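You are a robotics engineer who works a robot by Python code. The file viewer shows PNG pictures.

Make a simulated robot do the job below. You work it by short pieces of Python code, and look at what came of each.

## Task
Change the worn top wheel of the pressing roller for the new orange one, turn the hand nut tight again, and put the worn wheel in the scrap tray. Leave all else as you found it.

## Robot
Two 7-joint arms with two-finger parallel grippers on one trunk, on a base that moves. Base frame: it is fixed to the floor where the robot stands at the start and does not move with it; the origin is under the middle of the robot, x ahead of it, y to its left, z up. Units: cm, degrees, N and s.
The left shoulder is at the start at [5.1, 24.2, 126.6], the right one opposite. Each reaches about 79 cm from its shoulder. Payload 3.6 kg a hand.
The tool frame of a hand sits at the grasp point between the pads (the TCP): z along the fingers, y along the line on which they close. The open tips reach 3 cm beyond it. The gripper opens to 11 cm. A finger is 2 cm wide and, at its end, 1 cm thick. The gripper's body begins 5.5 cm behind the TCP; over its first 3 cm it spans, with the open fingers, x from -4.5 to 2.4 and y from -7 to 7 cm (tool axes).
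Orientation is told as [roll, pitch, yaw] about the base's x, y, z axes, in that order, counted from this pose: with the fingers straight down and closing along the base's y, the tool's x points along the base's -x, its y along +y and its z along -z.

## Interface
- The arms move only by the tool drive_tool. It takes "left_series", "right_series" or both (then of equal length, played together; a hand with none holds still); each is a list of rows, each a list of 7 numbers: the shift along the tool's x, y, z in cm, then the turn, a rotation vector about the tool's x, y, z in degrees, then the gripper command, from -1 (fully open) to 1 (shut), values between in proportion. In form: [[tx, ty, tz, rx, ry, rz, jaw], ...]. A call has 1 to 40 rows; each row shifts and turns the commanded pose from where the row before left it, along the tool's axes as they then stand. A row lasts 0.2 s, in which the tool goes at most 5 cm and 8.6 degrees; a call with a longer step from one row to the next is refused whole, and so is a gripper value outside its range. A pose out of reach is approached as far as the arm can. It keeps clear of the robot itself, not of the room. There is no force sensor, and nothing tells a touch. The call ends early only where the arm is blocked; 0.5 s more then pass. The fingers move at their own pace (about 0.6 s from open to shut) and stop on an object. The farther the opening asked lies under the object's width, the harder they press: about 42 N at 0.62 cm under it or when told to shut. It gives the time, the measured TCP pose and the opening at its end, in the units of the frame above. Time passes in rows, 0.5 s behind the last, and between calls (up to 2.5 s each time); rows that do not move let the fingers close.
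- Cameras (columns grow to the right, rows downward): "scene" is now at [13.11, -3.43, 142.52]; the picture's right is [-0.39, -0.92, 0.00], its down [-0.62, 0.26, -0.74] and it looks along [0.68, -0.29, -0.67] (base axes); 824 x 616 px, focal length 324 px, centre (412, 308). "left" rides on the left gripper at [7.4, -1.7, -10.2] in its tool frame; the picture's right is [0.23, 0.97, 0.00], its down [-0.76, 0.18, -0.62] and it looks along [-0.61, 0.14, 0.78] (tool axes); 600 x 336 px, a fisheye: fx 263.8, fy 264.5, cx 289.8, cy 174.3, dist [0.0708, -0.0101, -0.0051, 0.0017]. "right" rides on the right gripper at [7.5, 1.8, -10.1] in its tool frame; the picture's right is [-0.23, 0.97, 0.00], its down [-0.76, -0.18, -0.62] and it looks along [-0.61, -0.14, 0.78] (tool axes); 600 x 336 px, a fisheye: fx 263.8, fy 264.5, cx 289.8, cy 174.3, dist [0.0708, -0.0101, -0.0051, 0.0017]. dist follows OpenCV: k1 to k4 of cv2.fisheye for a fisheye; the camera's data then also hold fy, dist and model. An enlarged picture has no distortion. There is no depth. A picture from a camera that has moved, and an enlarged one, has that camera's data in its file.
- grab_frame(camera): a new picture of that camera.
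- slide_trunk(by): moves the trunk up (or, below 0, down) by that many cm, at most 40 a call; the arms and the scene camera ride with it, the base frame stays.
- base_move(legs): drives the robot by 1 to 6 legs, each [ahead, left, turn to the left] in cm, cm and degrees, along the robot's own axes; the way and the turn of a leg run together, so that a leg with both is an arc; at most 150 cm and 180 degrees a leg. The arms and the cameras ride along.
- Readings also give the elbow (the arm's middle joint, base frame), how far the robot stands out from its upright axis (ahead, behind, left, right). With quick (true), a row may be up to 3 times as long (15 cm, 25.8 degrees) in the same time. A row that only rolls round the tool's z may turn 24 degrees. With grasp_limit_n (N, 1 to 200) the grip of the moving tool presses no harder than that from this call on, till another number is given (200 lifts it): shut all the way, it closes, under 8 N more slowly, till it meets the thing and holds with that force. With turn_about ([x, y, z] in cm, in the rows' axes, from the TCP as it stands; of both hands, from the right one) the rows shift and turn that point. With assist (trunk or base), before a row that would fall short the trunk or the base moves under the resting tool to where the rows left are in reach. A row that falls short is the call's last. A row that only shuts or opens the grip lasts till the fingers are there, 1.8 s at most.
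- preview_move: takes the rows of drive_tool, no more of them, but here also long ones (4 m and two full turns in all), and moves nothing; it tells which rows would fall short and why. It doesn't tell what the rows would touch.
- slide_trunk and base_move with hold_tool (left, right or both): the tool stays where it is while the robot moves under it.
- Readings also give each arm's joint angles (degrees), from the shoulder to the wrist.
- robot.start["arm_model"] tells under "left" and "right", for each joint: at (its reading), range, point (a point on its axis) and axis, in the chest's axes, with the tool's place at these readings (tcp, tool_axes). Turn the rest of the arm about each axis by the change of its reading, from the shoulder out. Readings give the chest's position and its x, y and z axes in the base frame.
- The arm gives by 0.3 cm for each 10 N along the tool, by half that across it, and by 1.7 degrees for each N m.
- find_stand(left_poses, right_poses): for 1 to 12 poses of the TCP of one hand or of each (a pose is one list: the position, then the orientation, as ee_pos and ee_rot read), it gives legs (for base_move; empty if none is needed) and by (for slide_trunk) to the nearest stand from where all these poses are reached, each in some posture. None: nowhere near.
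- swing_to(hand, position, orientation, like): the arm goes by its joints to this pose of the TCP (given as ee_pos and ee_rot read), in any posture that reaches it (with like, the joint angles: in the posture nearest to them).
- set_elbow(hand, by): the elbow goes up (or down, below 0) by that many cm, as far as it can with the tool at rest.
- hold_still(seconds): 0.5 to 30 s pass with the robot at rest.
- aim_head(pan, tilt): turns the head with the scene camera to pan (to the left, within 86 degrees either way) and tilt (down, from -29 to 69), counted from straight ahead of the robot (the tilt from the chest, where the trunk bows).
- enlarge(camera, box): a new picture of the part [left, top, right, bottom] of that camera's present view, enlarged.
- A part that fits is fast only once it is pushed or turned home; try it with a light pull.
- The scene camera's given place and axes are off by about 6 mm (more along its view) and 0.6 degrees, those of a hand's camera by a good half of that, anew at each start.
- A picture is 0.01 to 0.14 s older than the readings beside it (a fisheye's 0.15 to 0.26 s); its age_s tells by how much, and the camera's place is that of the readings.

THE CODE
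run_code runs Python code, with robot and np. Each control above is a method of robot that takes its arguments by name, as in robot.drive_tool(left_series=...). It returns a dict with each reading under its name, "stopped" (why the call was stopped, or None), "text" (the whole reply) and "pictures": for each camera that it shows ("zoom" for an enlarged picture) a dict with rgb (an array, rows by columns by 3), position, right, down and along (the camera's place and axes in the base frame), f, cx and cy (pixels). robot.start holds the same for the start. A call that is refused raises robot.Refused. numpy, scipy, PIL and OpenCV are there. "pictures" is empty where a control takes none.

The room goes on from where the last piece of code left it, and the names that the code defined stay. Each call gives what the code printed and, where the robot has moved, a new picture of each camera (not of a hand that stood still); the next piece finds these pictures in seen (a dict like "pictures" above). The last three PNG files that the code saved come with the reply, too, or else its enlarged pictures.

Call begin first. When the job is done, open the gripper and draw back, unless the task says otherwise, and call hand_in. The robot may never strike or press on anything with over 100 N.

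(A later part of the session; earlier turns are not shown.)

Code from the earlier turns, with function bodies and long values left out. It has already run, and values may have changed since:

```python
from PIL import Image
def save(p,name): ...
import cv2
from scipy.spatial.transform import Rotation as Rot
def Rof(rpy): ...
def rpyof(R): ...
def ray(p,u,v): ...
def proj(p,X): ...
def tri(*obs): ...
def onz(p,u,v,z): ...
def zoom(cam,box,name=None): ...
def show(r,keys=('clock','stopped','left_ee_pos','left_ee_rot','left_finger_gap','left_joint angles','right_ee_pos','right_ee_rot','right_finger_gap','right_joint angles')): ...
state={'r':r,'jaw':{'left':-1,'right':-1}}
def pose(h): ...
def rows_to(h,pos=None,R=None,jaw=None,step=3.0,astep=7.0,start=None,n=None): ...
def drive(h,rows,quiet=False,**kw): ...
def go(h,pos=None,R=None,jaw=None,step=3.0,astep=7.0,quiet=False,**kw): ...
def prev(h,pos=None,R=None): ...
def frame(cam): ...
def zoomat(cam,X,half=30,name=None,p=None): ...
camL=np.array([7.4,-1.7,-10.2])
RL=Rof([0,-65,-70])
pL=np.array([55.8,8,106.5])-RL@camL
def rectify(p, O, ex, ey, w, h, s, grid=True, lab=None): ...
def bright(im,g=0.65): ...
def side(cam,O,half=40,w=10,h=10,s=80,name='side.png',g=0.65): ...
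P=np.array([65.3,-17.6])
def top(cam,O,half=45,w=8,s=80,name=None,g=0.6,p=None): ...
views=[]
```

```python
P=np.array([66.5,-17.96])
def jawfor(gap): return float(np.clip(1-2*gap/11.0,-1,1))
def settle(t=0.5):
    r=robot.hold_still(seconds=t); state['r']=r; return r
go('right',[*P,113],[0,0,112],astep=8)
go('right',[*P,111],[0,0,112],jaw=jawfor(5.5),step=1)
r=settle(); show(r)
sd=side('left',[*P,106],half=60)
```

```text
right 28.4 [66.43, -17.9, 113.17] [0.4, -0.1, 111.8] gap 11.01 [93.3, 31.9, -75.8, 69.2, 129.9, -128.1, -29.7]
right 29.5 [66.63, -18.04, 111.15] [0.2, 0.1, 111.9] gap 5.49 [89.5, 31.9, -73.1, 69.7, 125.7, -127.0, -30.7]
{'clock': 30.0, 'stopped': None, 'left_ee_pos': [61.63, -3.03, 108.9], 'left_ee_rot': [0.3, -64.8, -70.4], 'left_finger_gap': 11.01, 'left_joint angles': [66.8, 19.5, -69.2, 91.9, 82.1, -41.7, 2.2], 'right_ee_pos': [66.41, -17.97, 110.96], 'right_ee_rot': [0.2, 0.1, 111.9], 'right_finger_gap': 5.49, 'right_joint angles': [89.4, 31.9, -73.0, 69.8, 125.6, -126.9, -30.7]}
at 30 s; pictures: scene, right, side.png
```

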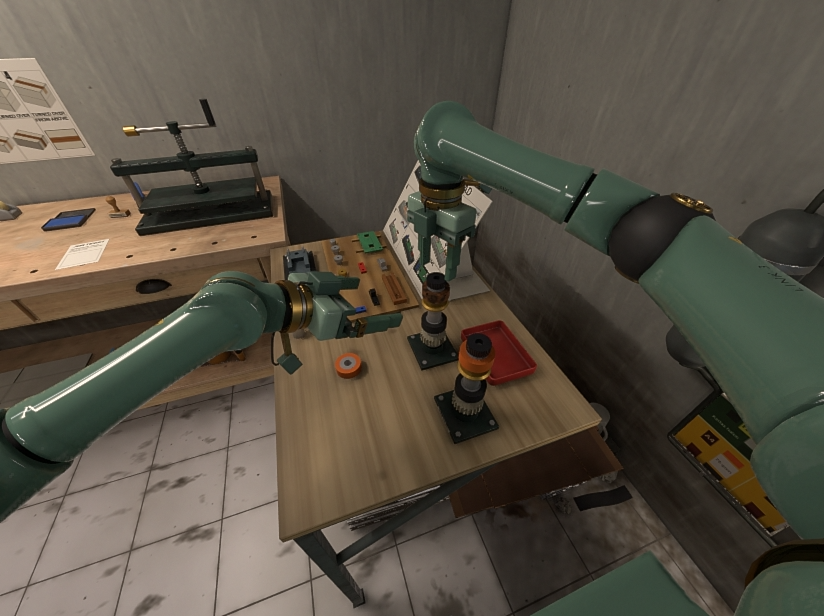

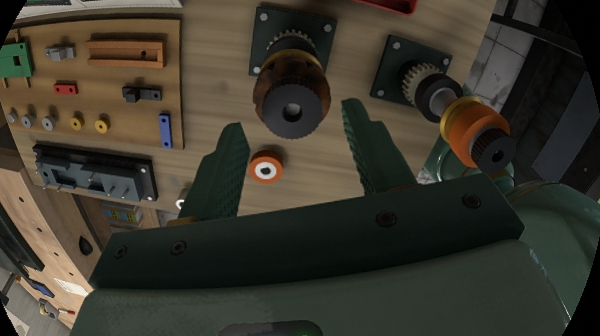

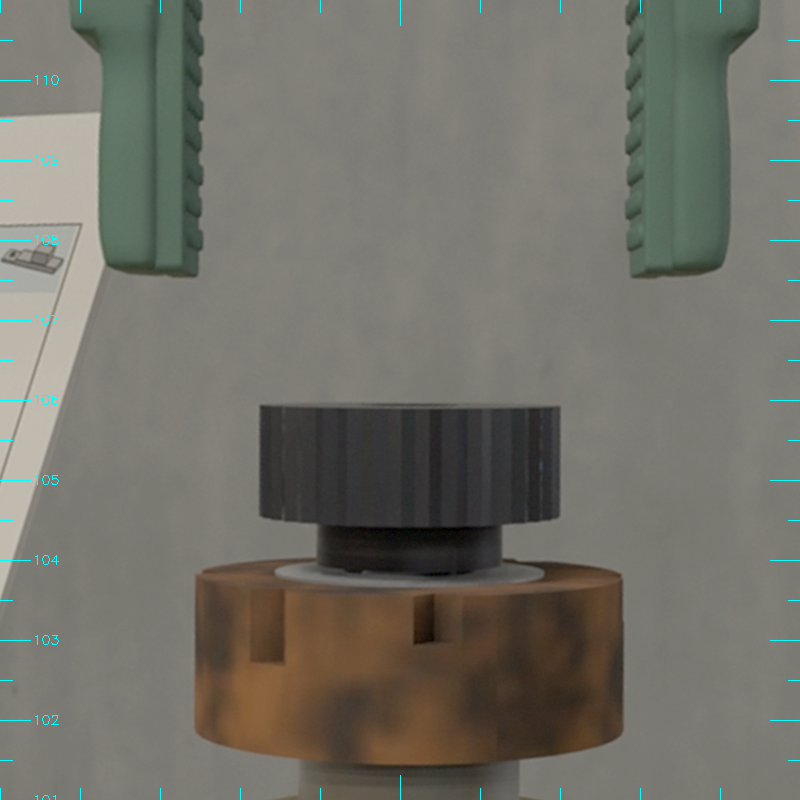

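```python
j=state['jaw']['right']
for i in range(6):
    drive('right',[[0,0,0,0,0,8,j]]*4)
print('zeros')
for i in range(2):
    drive('right',[[0,0,0,0,0,0,j]]*2)
```

```text
right 31.2 [66.46, -17.92, 110.96] [0.0, 0.0, 80.1] gap 5.49 [92.7, 32.6, -79.1, 69.8, 126.8, -121.9, -1.6]
right 32.5 [66.64, -18.06, 110.97] [0.1, -0.3, 47.9] gap 5.49 [96.0, 33.1, -85.1, 69.9, 128.2, -117.0, 28.0]
right 33.7 [66.62, -18.05, 111.0] [-0.1, -0.2, 15.8] gap 5.49 [99.4, 33.1, -91.2, 69.9, 130.0, -112.8, 57.8]
right 34.8 [66.62, -18.07, 110.96] [0.3, -0.2, -15.9] gap 5.49 [102.6, 33.0, -97.1, 69.9, 131.8, -108.5, 87.2]
right 36.0 [66.48, -17.94, 111.15] [-0.1, 0.0, -47.8] gap 5.49 [106.0, 32.4, -103.2, 69.9, 134.1, -104.6, 116.6]
right 37.4 [66.46, -17.96, 111.12] [0.2, 0.2, -79.8] gap 5.49 [109.3, 31.9, -109.2, 70.2, 136.3, -100.1, 145.9]
zeros
right 37.9 [66.56, -17.91, 110.89] [0.1, 0.2, -79.8] gap 5.49 [109.1, 31.7, -109.2, 70.0, 136.3, -100.1, 145.9]
right 38.4 [66.57, -17.92, 110.89] [0.1, 0.2, -79.8] gap 5.49 [109.1, 31.7, -109.2, 70.0, 136.3, -100.1, 145.9]
at 38 s; pictures: scene, right
```

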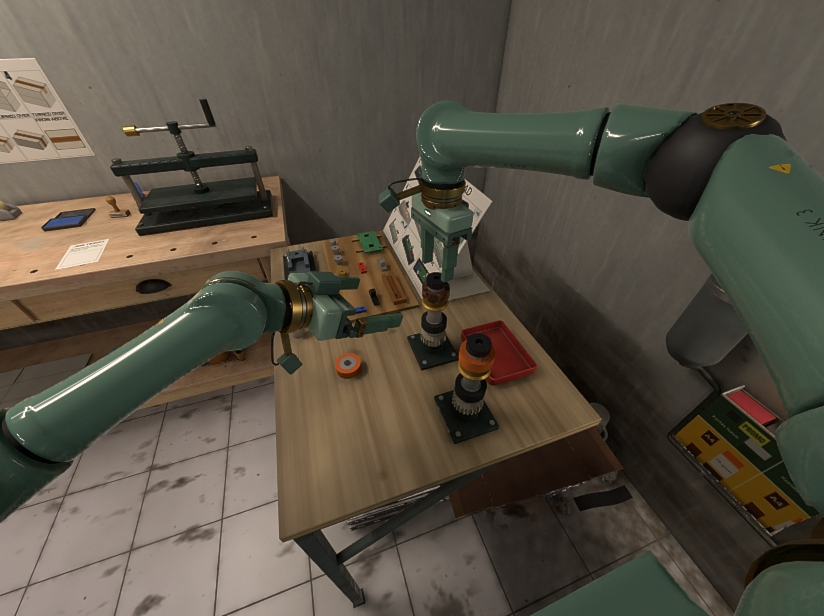

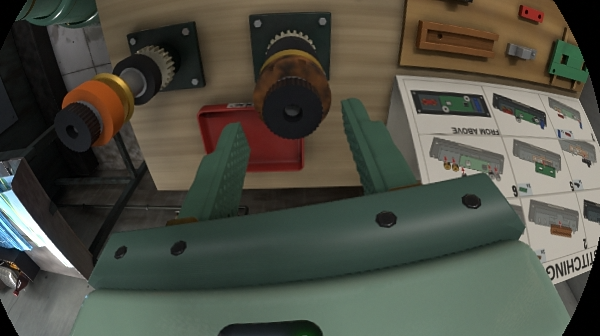

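```python
cmd={'right':[np.array([66.54,-17.99,111.0]),Rof([0.08,-0.03,-79.95])],'left':list(pose('left'))}
def drive(h,rows,quiet=False,**kw):
    for i in range(0,len(rows),40):
        r=robot.drive_tool(**{h+'_series':rows[i:i+40]},**kw)
        state['r']=r
        for row in rows[i:i+40]:
            cmd[h][0]=cmd[h][0]+cmd[h][1]@np.array(row[:3]); cmd[h][1]=cmd[h][1]@Rot.from_rotvec(row[3:6],degrees=True).as_matrix()
        if r['stopped']:
            print('STOPPED',r['stopped']); print(r['text']); cmd[h]=list(pose(h)); break
    state['jaw'][h]=rows[-1][6]
    if not quiet: rep(h)
    return r
def rep(h='right'):
    r=state['r'];p,R=pose(h)
    e=Rot.from_matrix(R@cmd[h][1].T).as_rotvec(degrees=True)
    print(h,'t',r['clock'],r[h+'_ee_pos'],r[h+'_ee_rot'],'gap',r[h+'_finger_gap'],'| meas-cmd',(p-cmd[h][0]).round(2),e.round(1),'j7',r[h+'_joint angles'][6])
def go(h,pos=None,R=None,jaw=None,step=3.0,astep=7.0,quiet=False,**kw):
    return drive(h,rows_to(h,pos,R,jaw,step,astep,start=cmd[h]),quiet=quiet,**kw)
def prev(h,pos=None,R=None):
    print(robot.preview_move(**{h+'_series':rows_to(h,pos,R,start=cmd[h])[:40]})['text'])
def grip(h,jaw,n=2,**kw): return drive(h,[[0,0,0,0,0,0,jaw]]*n,**kw)
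def turn(deg,dz=0,rate=8,h='right',**kw):
    # deg>0: anticlockwise from above; dz>0 up
    n=int(np.ceil(abs(deg)/rate))
    return drive(h,[[0,0,-dz/n,0,0,-deg/n,state['jaw'][h]]]*n,**kw)
go('right',[*P,107.85],[0,0,-68],step=0.8)
settle()
sd=side('left',[*P,106],half=60)
```

```text
right t 39.6 [66.59, -17.87, 107.78] [0.1, 0.2, -68.1] gap 5.49 | meas-cmd [ 0.09  0.09 -0.07] [ 0.2 -0.  -0.1] j7 134.0
at 40 s; pictures: scene, right, side.png
```

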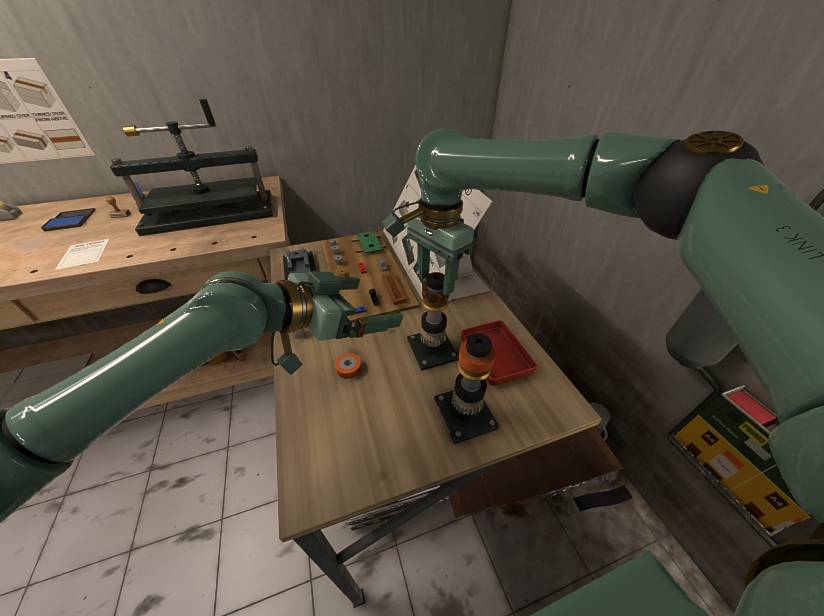

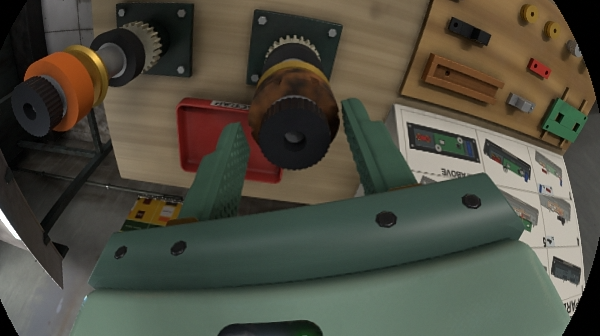

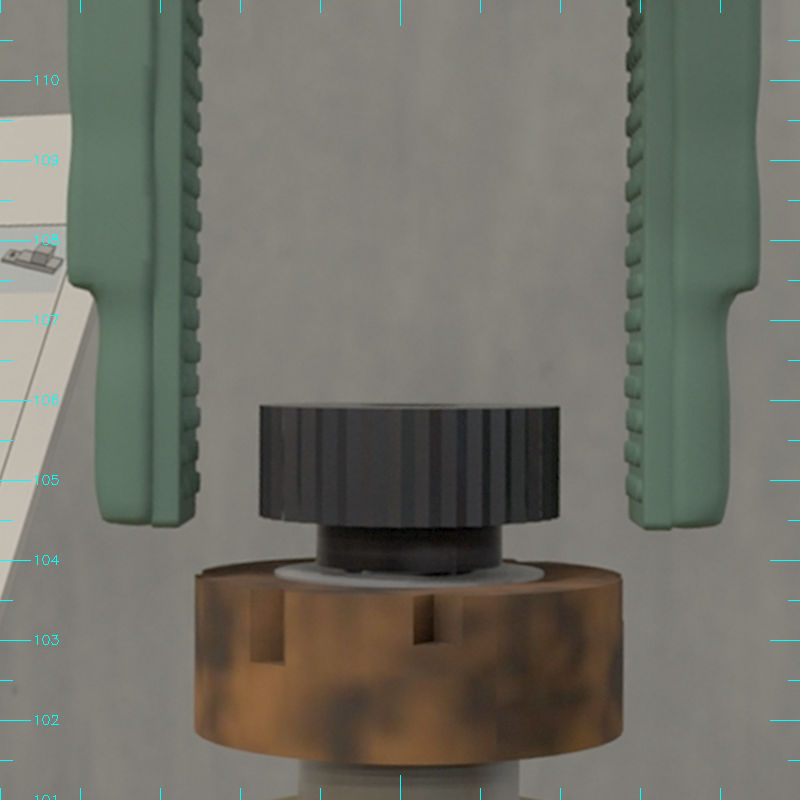

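```python
ref_side=sd
go('right',[*P,107.7],[0,0,-68],step=0.8)
grip('right',jawfor(4.2),n=1)
grip('right',1,n=3)
a=side('left',[*P,106],half=60,name='z1.png')
turn(20,0.005,rate=4)
turn(20,0.01,rate=4)
b=side('left',[*P,106],half=60,name='z2.png')
```

```text
right t 40.7 [66.63, -17.91, 107.62] [0.1, 0.1, -68.1] gap 5.49 | meas-cmd [ 0.13  0.05 -0.08] [ 0.1 -0.1 -0.1] j7 134.1
right t 41.2 [66.63, -17.91, 107.62] [0.0, 0.1, -68.1] gap 4.19 | meas-cmd [ 0.13  0.05 -0.08] [ 0.1  0.  -0.1] j7 134.1
right t 42.2 [66.63, -17.92, 107.61] [0.0, 0.0, -68.2] gap 3.68 | meas-cmd [ 0.13  0.04 -0.09] [-0.  -0.  -0.2] j7 134.2
right t 43.5 [66.59, -17.95, 107.62] [0.2, 0.1, -48.5] gap 3.68 | meas-cmd [ 0.09  0.01 -0.09] [ 0.2 -0.1 -0.5] j7 116.0
right t 44.8 [66.51, -17.96, 107.71] [0.0, 0.1, -28.2] gap 3.68 | meas-cmd [ 0.01  0.   -0.01] [ 0.   0.1 -0.2] j7 97.2
at 45 s; pictures: scene, right, z1.png, z2.png
```

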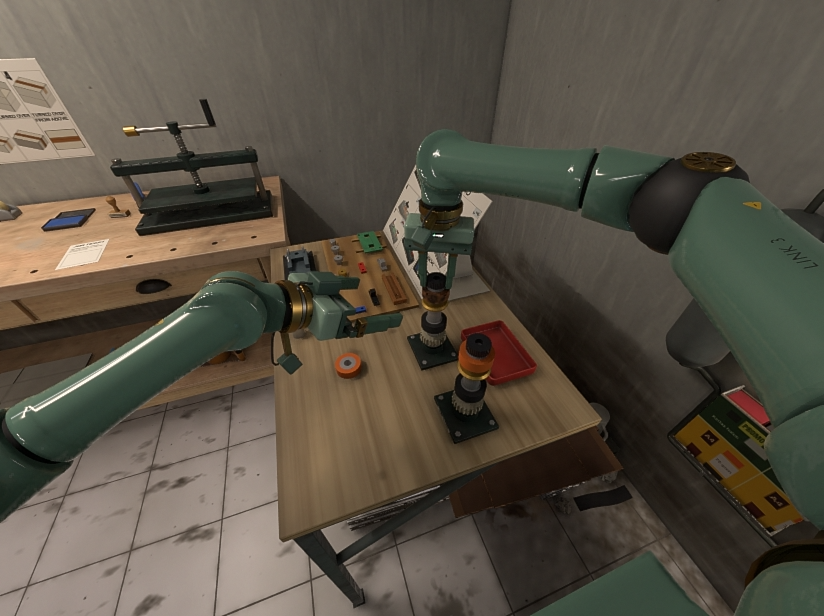

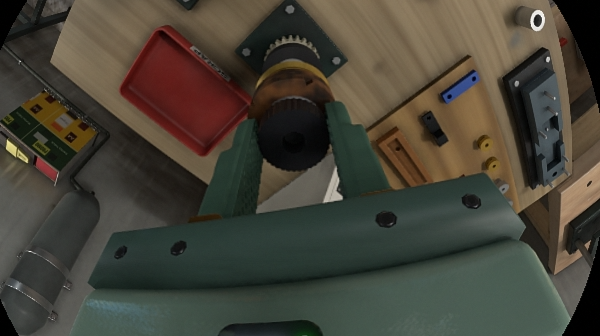

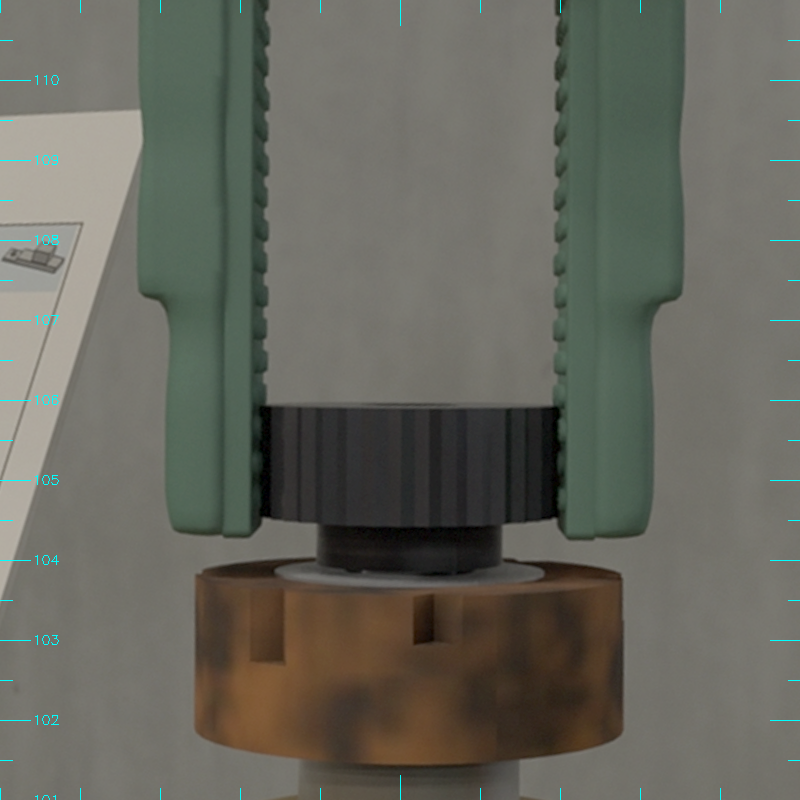

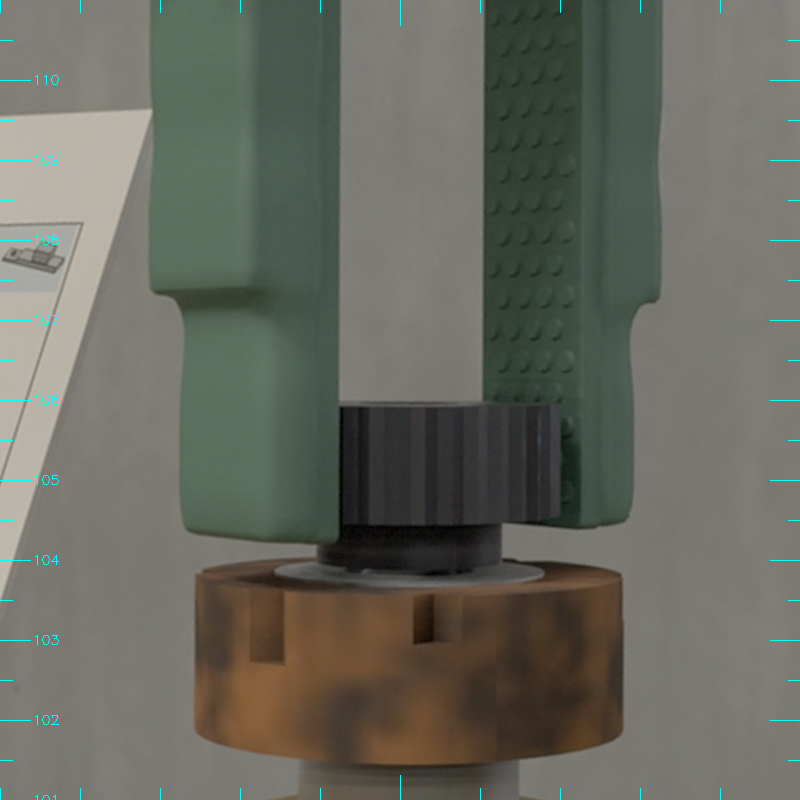

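```python
total=40
turn(140,0.08,rate=7); total+=140
b=side('left',[*P,106],half=60,name='z2.png')
def nuttop(im,u0=380,u1=440):
    col=im[:,u0:u1].astype(float).mean((1,2))
    seg=col[250:470]; bg=np.median(seg[:20]); 
    d=np.diff(seg); i=np.argmin(d); w=-d[i-3:i+4].clip(max=0); 
    return 106+(400-(250+(np.arange(i-3,i+4)*w).sum()/w.sum()+1))/80
print(nuttop(a[1]),nuttop(b[1]))
```

```text
right t 49.2 [66.6, -18.12, 107.84] [0.0, 0.1, 112.2] gap 3.68 | meas-cmd [ 0.1  -0.16  0.04] [-0.1 -0.   0.2] j7 -34.9
105.96358265318553 106.05050985190763
at 49 s; pictures: scene, right, z2.png
```

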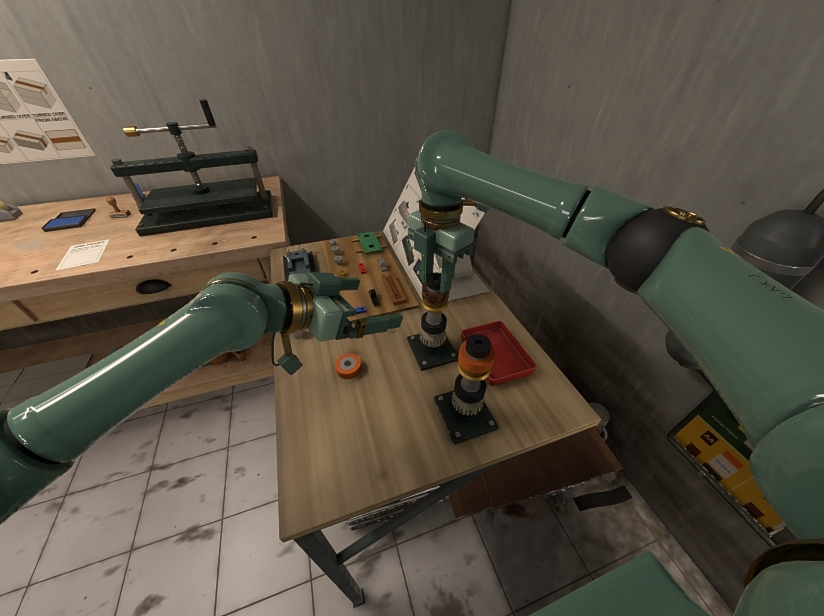

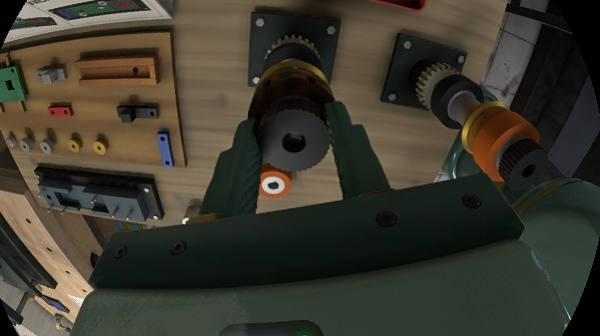

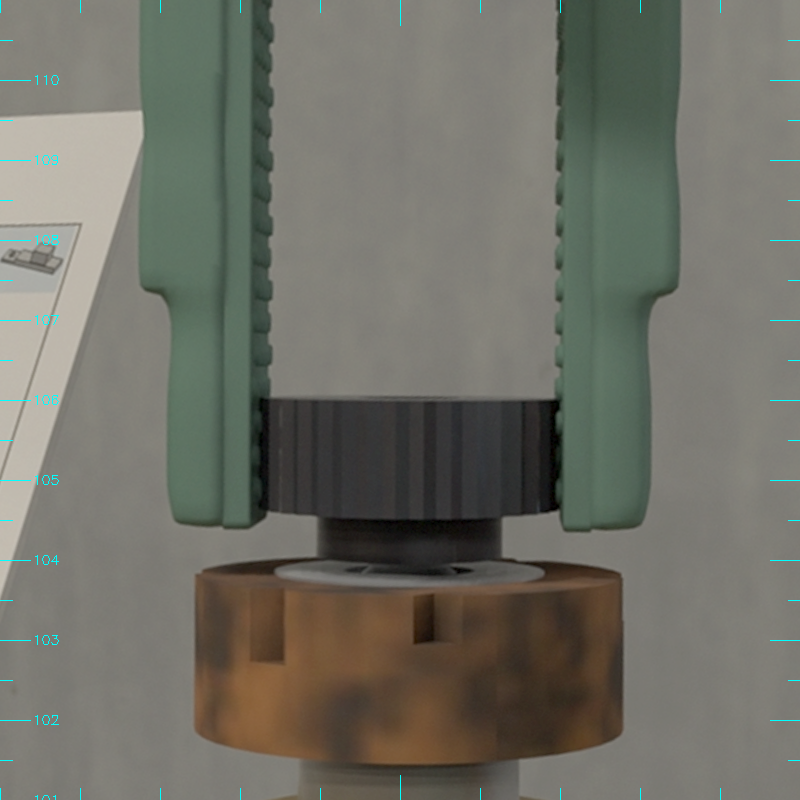

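```python
pitch=0.175
def gapimg(name=None):
    return side('left',[*P,106],half=60,name=name)
def knurl_bottom(im):
    pass
turn(120,pitch/3,rate=8); total+=120
b=gapimg('z1.png')
drive('right',[[0,0,-0.1,0,0,0,1]]*2)
c=gapimg('z2.png')
drive('right',[[0,0,0.1,0,0,0,1]]*2)
print(total,nuttop(b[1]),nuttop(c[1]))
```

```text
right t 52.5 [66.72, -17.93, 107.8] [0.0, 0.3, -127.8] gap 3.68 | meas-cmd [ 0.22  0.03 -0.05] [ 0.2 -0.2  0.2] j7 -147.5
right t 53.1 [66.72, -17.93, 107.8] [-0.1, 0.3, -127.7] gap 3.68 | meas-cmd [ 0.22  0.03 -0.25] [ 0.3 -0.1  0.3] j7 -147.6
right t 53.6 [66.72, -17.93, 107.8] [0.0, 0.3, -127.7] gap 3.68 | meas-cmd [ 0.22  0.03 -0.05] [ 0.2 -0.2  0.3] j7 -147.7
300 106.14283439490445 106.14831895001798
at 54 s; pictures: scene, right, z1.png, z2.png
```

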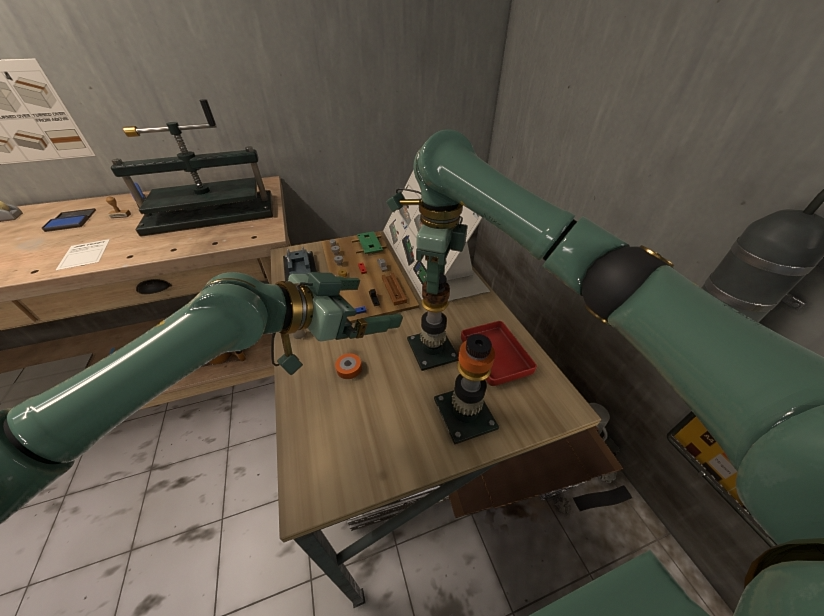

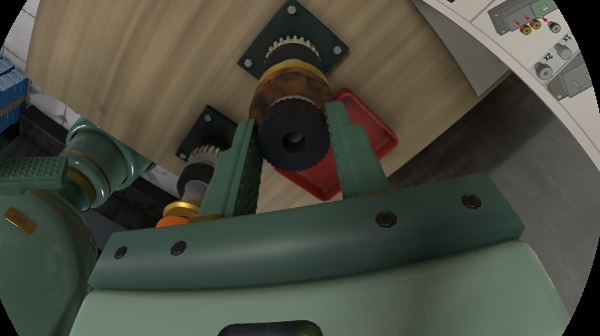

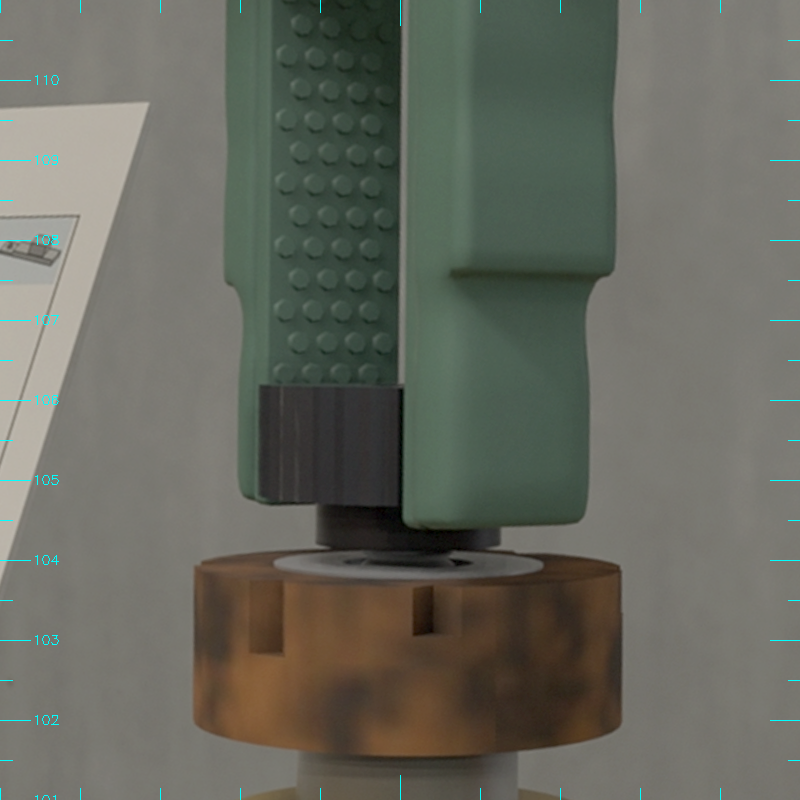

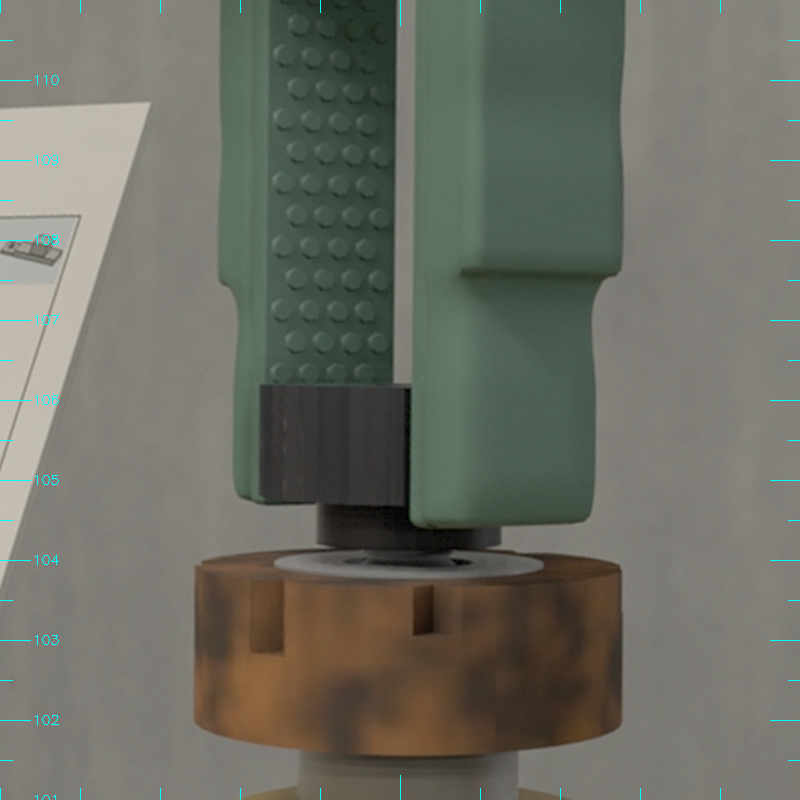

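```python
def zgrip(): return 107.7+pitch*total/360
def stroke_off():
    global total
    grip('right',jawfor(5.2),n=2,quiet=True)
    turn(-300,0,rate=20,quiet=True)
    go('right',[*P,zgrip()],[0,0,-68],quiet=True)
    grip('right',jawfor(4.2),n=1,quiet=True)
    grip('right',1,n=2)
    turn(300,pitch*300/360,rate=8); total+=300
    settle()
    b=gapimg()
    drive('right',[[0,0,-0.1,0,0,0,1]]*3)
    settle()
    c=gapimg()
    Image.fromarray(np.hstack([b[1][200:,150:670],c[1][200:,150:670]])).save('side.png')
    print('total',total)
stroke_off()
```

```text
right t 59.7 [66.51, -17.94, 107.76] [0.3, 0.0, -68.0] gap 3.68 | meas-cmd [ 0.01  0.02 -0.09] [ 0.1 -0.3  0. ] j7 133.7
right t 67.7 [66.57, -17.99, 107.82] [-0.2, 0.4, -128.3] gap 3.68 | meas-cmd [ 0.07 -0.03 -0.17] [ 0.4 -0.1 -0.3] j7 -147.4
right t 69.0 [66.57, -17.99, 107.82] [-0.2, 0.3, -128.0] gap 3.68 | meas-cmd [ 0.07 -0.03 -0.47] [ 0.4 -0.   0. ] j7 -147.4
total 600
at 70 s; pictures: scene, side.png
```

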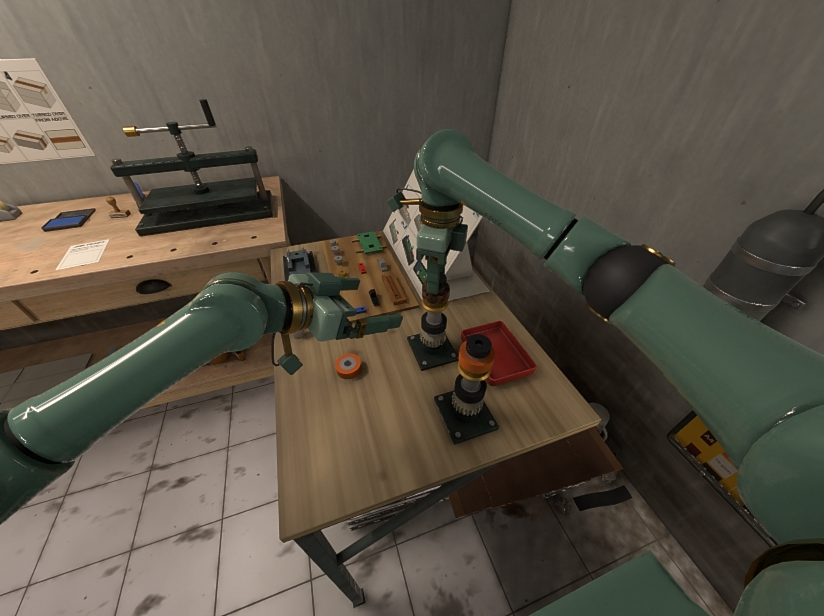

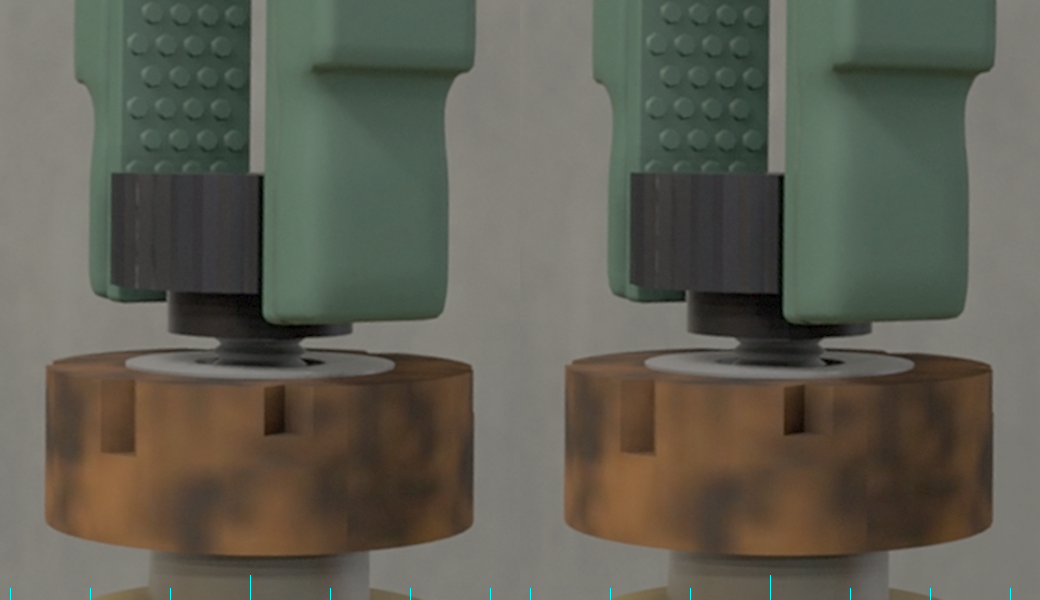

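```python
def lower_back(): drive('right',[[0,0,0.1,0,0,0,1]]*3,quiet=True)
for k in range(2):
    lower_back()
    stroke_off()
    e=state['r']['right_ee_pos'][2]-cmd['right'][0][2]
    if e>-0.2: print('maybe free');break
```

```text
right t 76.6 [66.6, -17.87, 107.57] [0.3, 0.0, -68.0] gap 3.67 | meas-cmd [ 0.1   0.09 -0.42] [ 0.1 -0.3  0. ] j7 133.7
right t 84.6 [66.78, -17.94, 107.68] [-0.1, 0.4, -128.2] gap 3.64 | meas-cmd [ 0.28  0.02 -0.46] [ 0.4 -0.2 -0.2] j7 -145.5
right t 85.8 [66.79, -17.94, 107.68] [-0.1, 0.4, -128.2] gap 3.64 | meas-cmd [ 0.29  0.02 -0.76] [ 0.4 -0.2 -0.2] j7 -145.3
total 900
right t 93.4 [66.67, -17.95, 107.66] [0.2, 0.1, -68.2] gap 3.63 | meas-cmd [ 0.17  0.01 -0.48] [ 0.2 -0.1 -0.2] j7 134.0
right t 101.4 [66.68, -17.94, 107.86] [0.0, 0.4, -128.8] gap 3.62 | meas-cmd [ 0.18  0.02 -0.42] [ 0.3 -0.2 -0.8] j7 -145.7
right t 102.8 [66.67, -17.94, 107.86] [-0.1, 0.4, -128.5] gap 3.62 | meas-cmd [ 0.17  0.02 -0.72] [ 0.4 -0.2 -0.5] j7 -145.4
total 1200
at 103 s; pictures: scene, side.png
```

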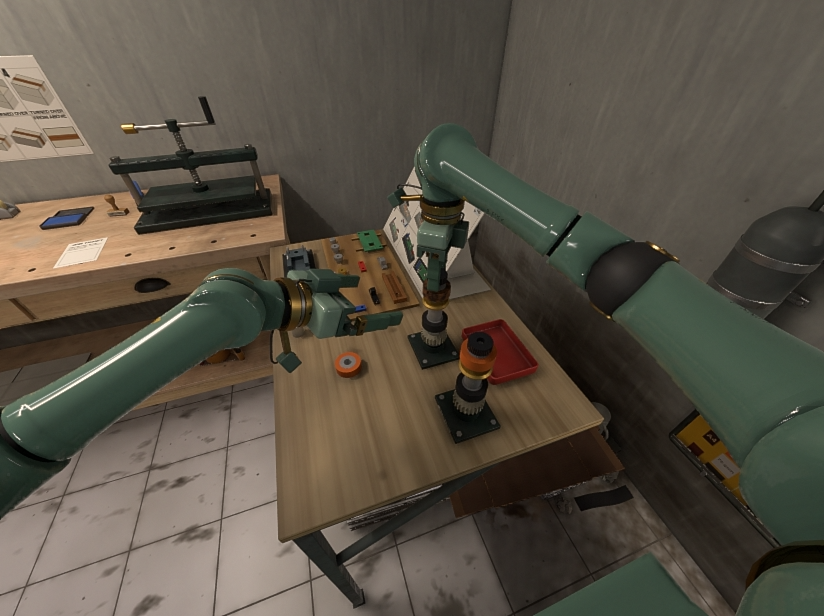

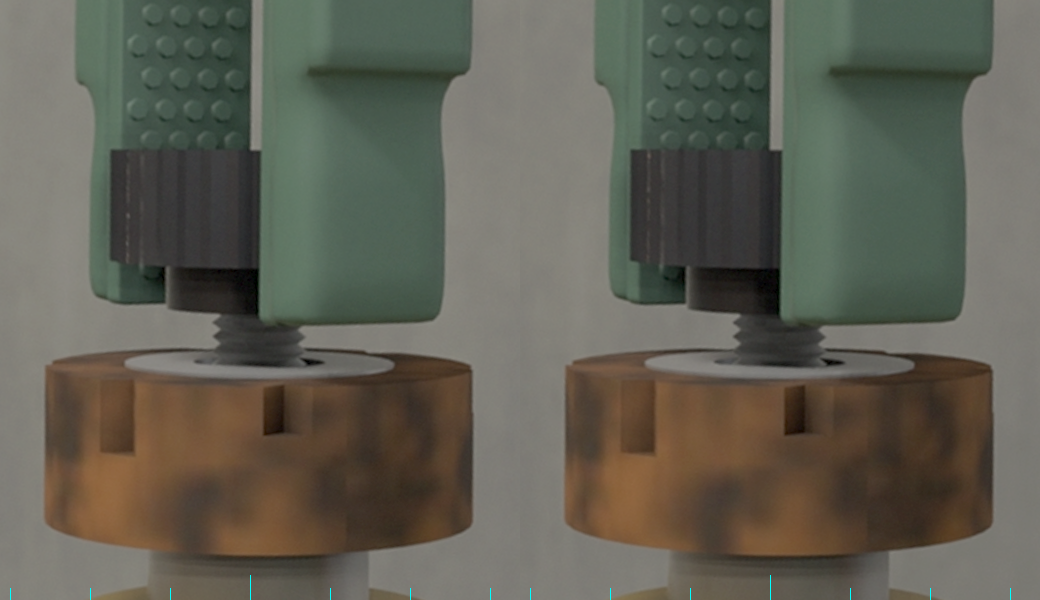

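```python
def resync(es,h='right'):
    dp=np.mean([e[0] for e in es],0); dr=np.mean([e[1] for e in es],0)
    cmd[h][0]=cmd[h][0]+dp; cmd[h][1]=Rot.from_rotvec(dr,degrees=True).as_matrix()@cmd[h][1]
    print('resync',dp.round(2),dr.round(2))
def err(h='right'):
    p,R=pose(h); return p-cmd[h][0], Rot.from_matrix(R@cmd[h][1].T).as_rotvec(degrees=True)
def back_turn(deg,n=5):
    es=[]
    for i in range(n):
        turn(deg/n,0,rate=20,quiet=True); e=err(); e[1][2]=0; es.append(e)
    resync(es)
def stroke_off():
    global total
    grip('right',jawfor(5.2),n=2,quiet=True)
    back_turn(-300)
    go('right',[*P,zgrip()],[0,0,-68],quiet=True)
    grip('right',jawfor(4.2),n=1,quiet=True)
    grip('right',1,n=2)
    turn(300,pitch*300/360,rate=8); total+=300
    settle(); z0=state['r']['right_ee_pos'][2]
    b=gapimg()
    drive('right',[[0,0,-0.1,0,0,0,1]]*3)
    settle(); z1=state['r']['right_ee_pos'][2]
    c=gapimg()
    Image.fromarray(np.hstack([b[1][200:,150:670],c[1][200:,150:670]])).save('side.png')
    print('total',total,'followed',round(z1-z0,2))
    return z1-z0
lower_back()
stroke_off()
```

```text
resync [ 0.04  0.06 -0.62] [ 0.05 -0.2   0.  ]
right t 112.0 [66.59, -17.87, 108.34] [0.2, -0.1, -68.5] gap 3.59 | meas-cmd [0.09 0.09 0.06] [-0.  -0.2 -0.5] j7 134.9
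right t 120.0 [66.57, -17.93, 108.5] [0.3, 0.1, -128.6] gap 3.59 | meas-cmd [0.07 0.03 0.07] [-0.1 -0.3 -0.6] j7 -143.7
right t 121.1 [66.58, -17.94, 108.51] [0.1, 0.0, -128.5] gap 3.59 | meas-cmd [ 0.08  0.02 -0.22] [-0.1 -0.1 -0.5] j7 -143.8
total 1500 followed 0.02
at 122 s; pictures: scene, right, side.png
```

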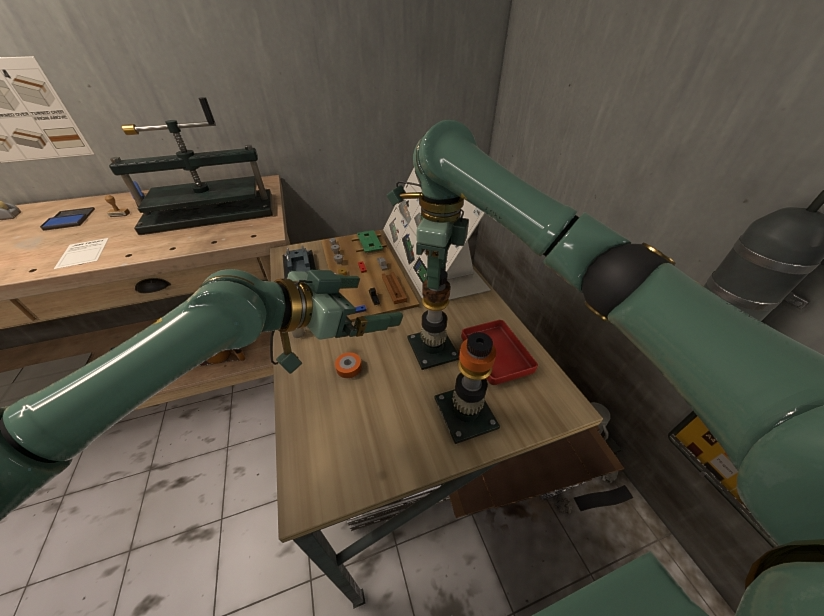

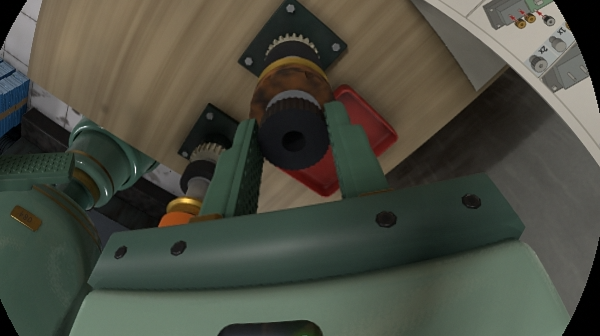

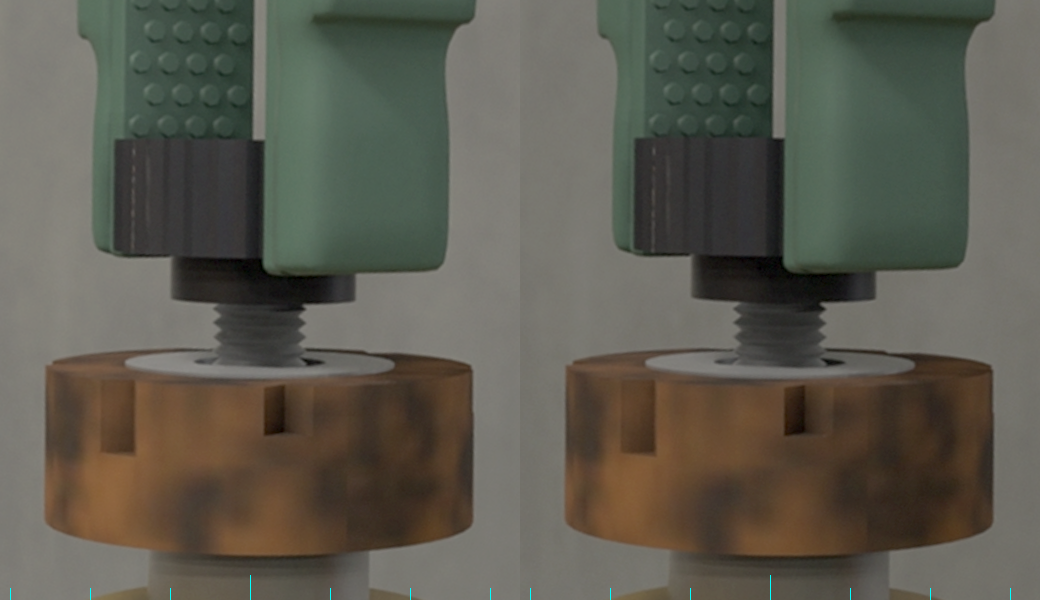

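```python
f=stroke_off()
```

```text
resync [ 0.02 -0.05 -0.1 ] [-0.04  0.12  0.  ]
right t 129.5 [66.51, -17.97, 108.44] [0.0, -0.1, -68.6] gap 3.6 | meas-cmd [ 0.01 -0.01  0.01] [-0.1 -0.  -0.6] j7 134.6
right t 137.5 [66.61, -17.98, 108.4] [0.0, 0.3, -128.6] gap 3.6 | meas-cmd [ 0.11 -0.02 -0.18] [ 0.2 -0.2 -0.6] j7 -143.9
right t 139.0 [66.61, -18.04, 108.64] [0.1, 0.3, -128.5] gap 3.6 | meas-cmd [ 0.11 -0.08 -0.24] [ 0.2 -0.3 -0.5] j7 -143.6
total 1800 followed 0.24
at 139 s; pictures: scene, side.png
```

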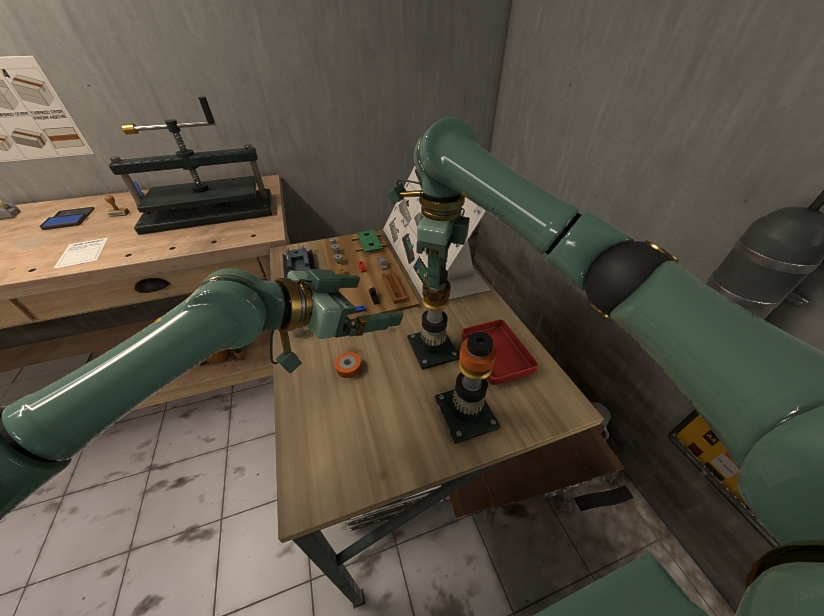

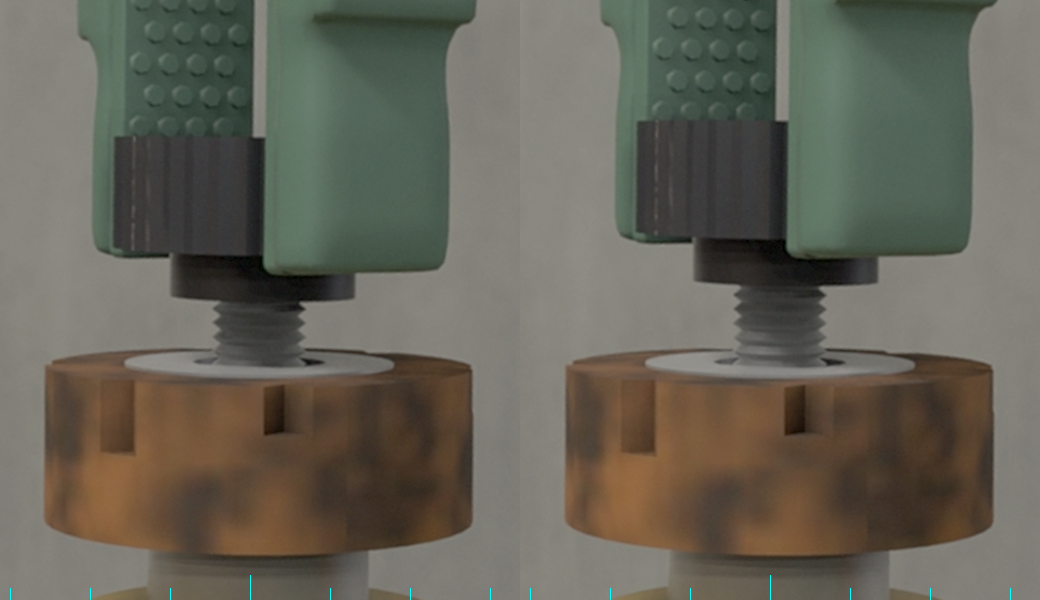

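```python
drive('right',[[0,0,-0.1,0,0,0,1]]*4)
z=state['r']['right_ee_pos'][2]
if z>108.85:
    drive('right',[[0,0,-0.3,0,0,0,1]]*8)
settle()
c=gapimg('side.png')
```

```text
right t 140.3 [66.62, -17.98, 108.93] [0.1, 0.2, -128.6] gap 3.6 | meas-cmd [ 0.12 -0.02 -0.35] [ 0.1 -0.2 -0.6] j7 -143.1
right t 142.2 [66.42, -17.83, 111.6] [0.1, 0.1, -128.8] gap 3.6 | meas-cmd [-0.08  0.13 -0.07] [ 0.  -0.1 -0.8] j7 -140.2
at 143 s; pictures: scene, right, side.png
```

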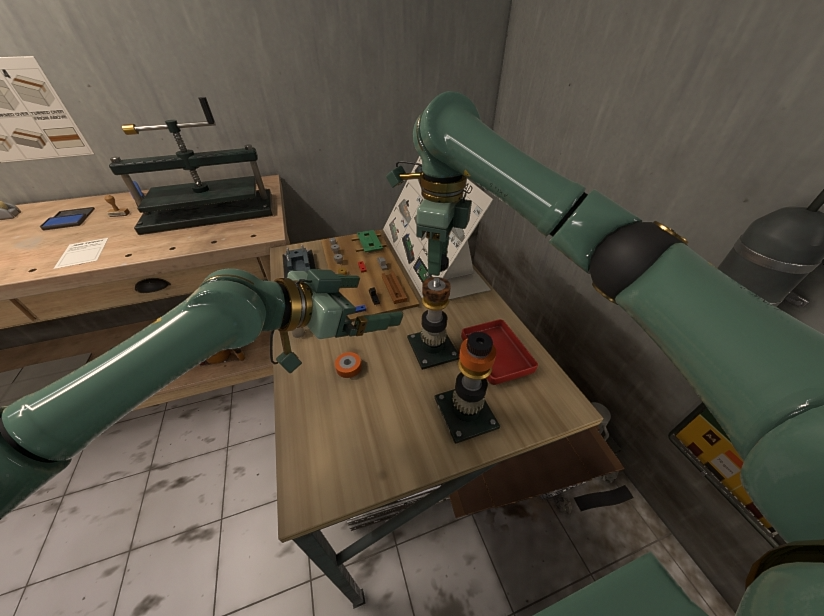

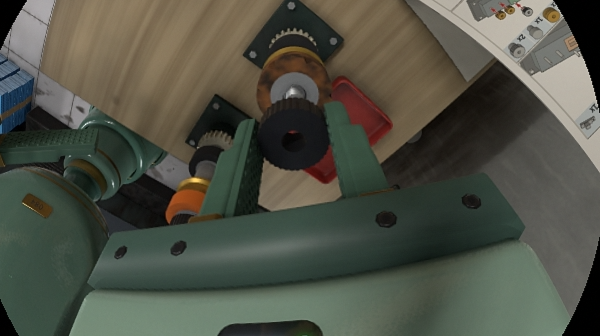

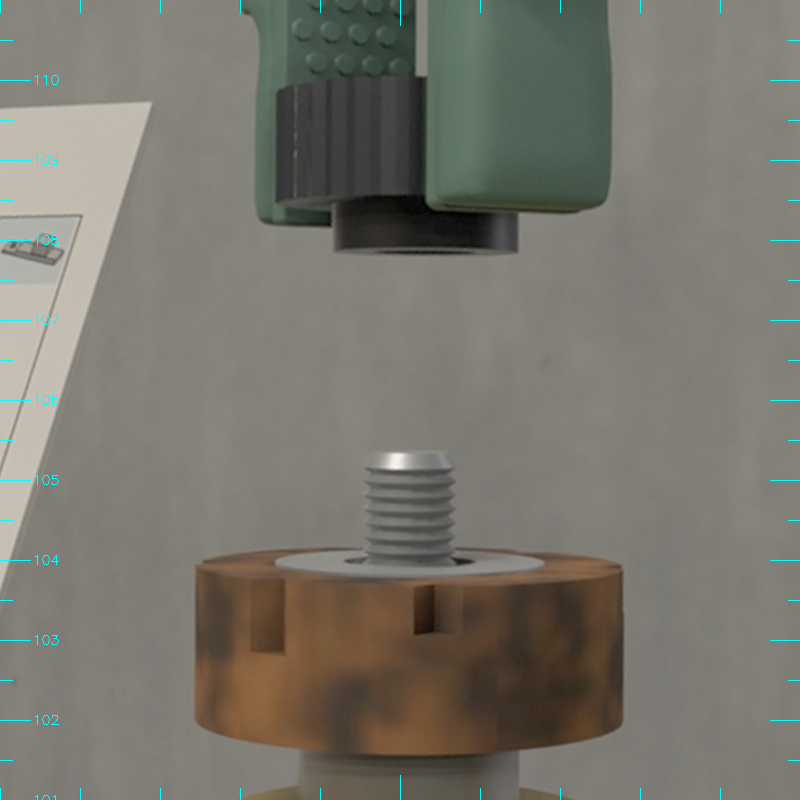

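```python
cmd['left']=list(pose('left')); sideL=[pL.copy(),RL.copy()]
go('right',[*P,114],step=1.5)
turn(-232,0,rate=12)
go('left',pL+[-6,18,3],RL)
go('left',[53,20,108],[0,-45,-75])
for t in ([55,-3,100],[55,-3,90],[67.5,0.5,90]):
    prev('right',t,[0,0,0])
print(state['r']['text'])
```

```text
right t 143.5 [66.38, -17.83, 113.84] [0.0, 0.1, -128.7] gap 3.6 | meas-cmd [-0.12  0.13 -0.16] [ 0.1 -0.1 -0.7] j7 -138.3
right t 147.9 [66.38, -17.83, 113.86] [0.0, -0.2, -1.0] gap 3.6 | meas-cmd [-0.12  0.13 -0.14] [-0.  -0.2 -1. ] j7 69.3
left t 149.7 [55.63, 15.2, 111.94] [0.4, -64.9, -70.2] gap 11.01 | meas-cmd [0.   0.24 0.04] [ 0.2 -0.1  0.2] j7 -9.4
left t 150.7 [52.97, 20.27, 107.97] [0.0, -44.7, -74.7] gap 11.01 | meas-cmd [-0.03  0.27 -0.03] [0.3 0.1 0.3] j7 -5.3
every row is in reach
every row is in reach
every row is in reach
clock: 150.7
left_ee_pos: [52.97, 20.27, 107.97]
left_ee_rot: [0.0, -44.7, -74.7]
left_finger_gap: 11.01
left_joint angles: [68.5, 59.1, -66.8, 119.0, 111.1, -63.2, -5.3]
left_elbow: [31.19, 55.75, 118.65]
right_ee_pos: [66.43, -17.82, 113.84]
right_ee_rot: [-0.1, -0.2, -0.6]
right_finger_gap: 3.6
right_joint angles: [112.3, 31.7, -108.0, 69.6, 139.7, -105.2, 69.0]
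right_elbow: [41.45, -31.96, 133.32]
left joints allow a turn about the tool's z of: [170.0, -230.0]
trunk travel left (down, up): [-37.6, 38.7]
robot x, y, heading: [8.91, 6.25, -0.0]
stands out: [63.0, 32.1, 56.7, 45.7]
chest position: [12.28, 6.03, 126.3]
chest axes: [[0.9961, -0.0015, -0.0887], [0.0015, 1.0, 0.0001], [0.0887, -0.0002, 0.9961]]
head pan, tilt: [-19.9, 42.1]
at 151 s; pictures: scene, right, left
```

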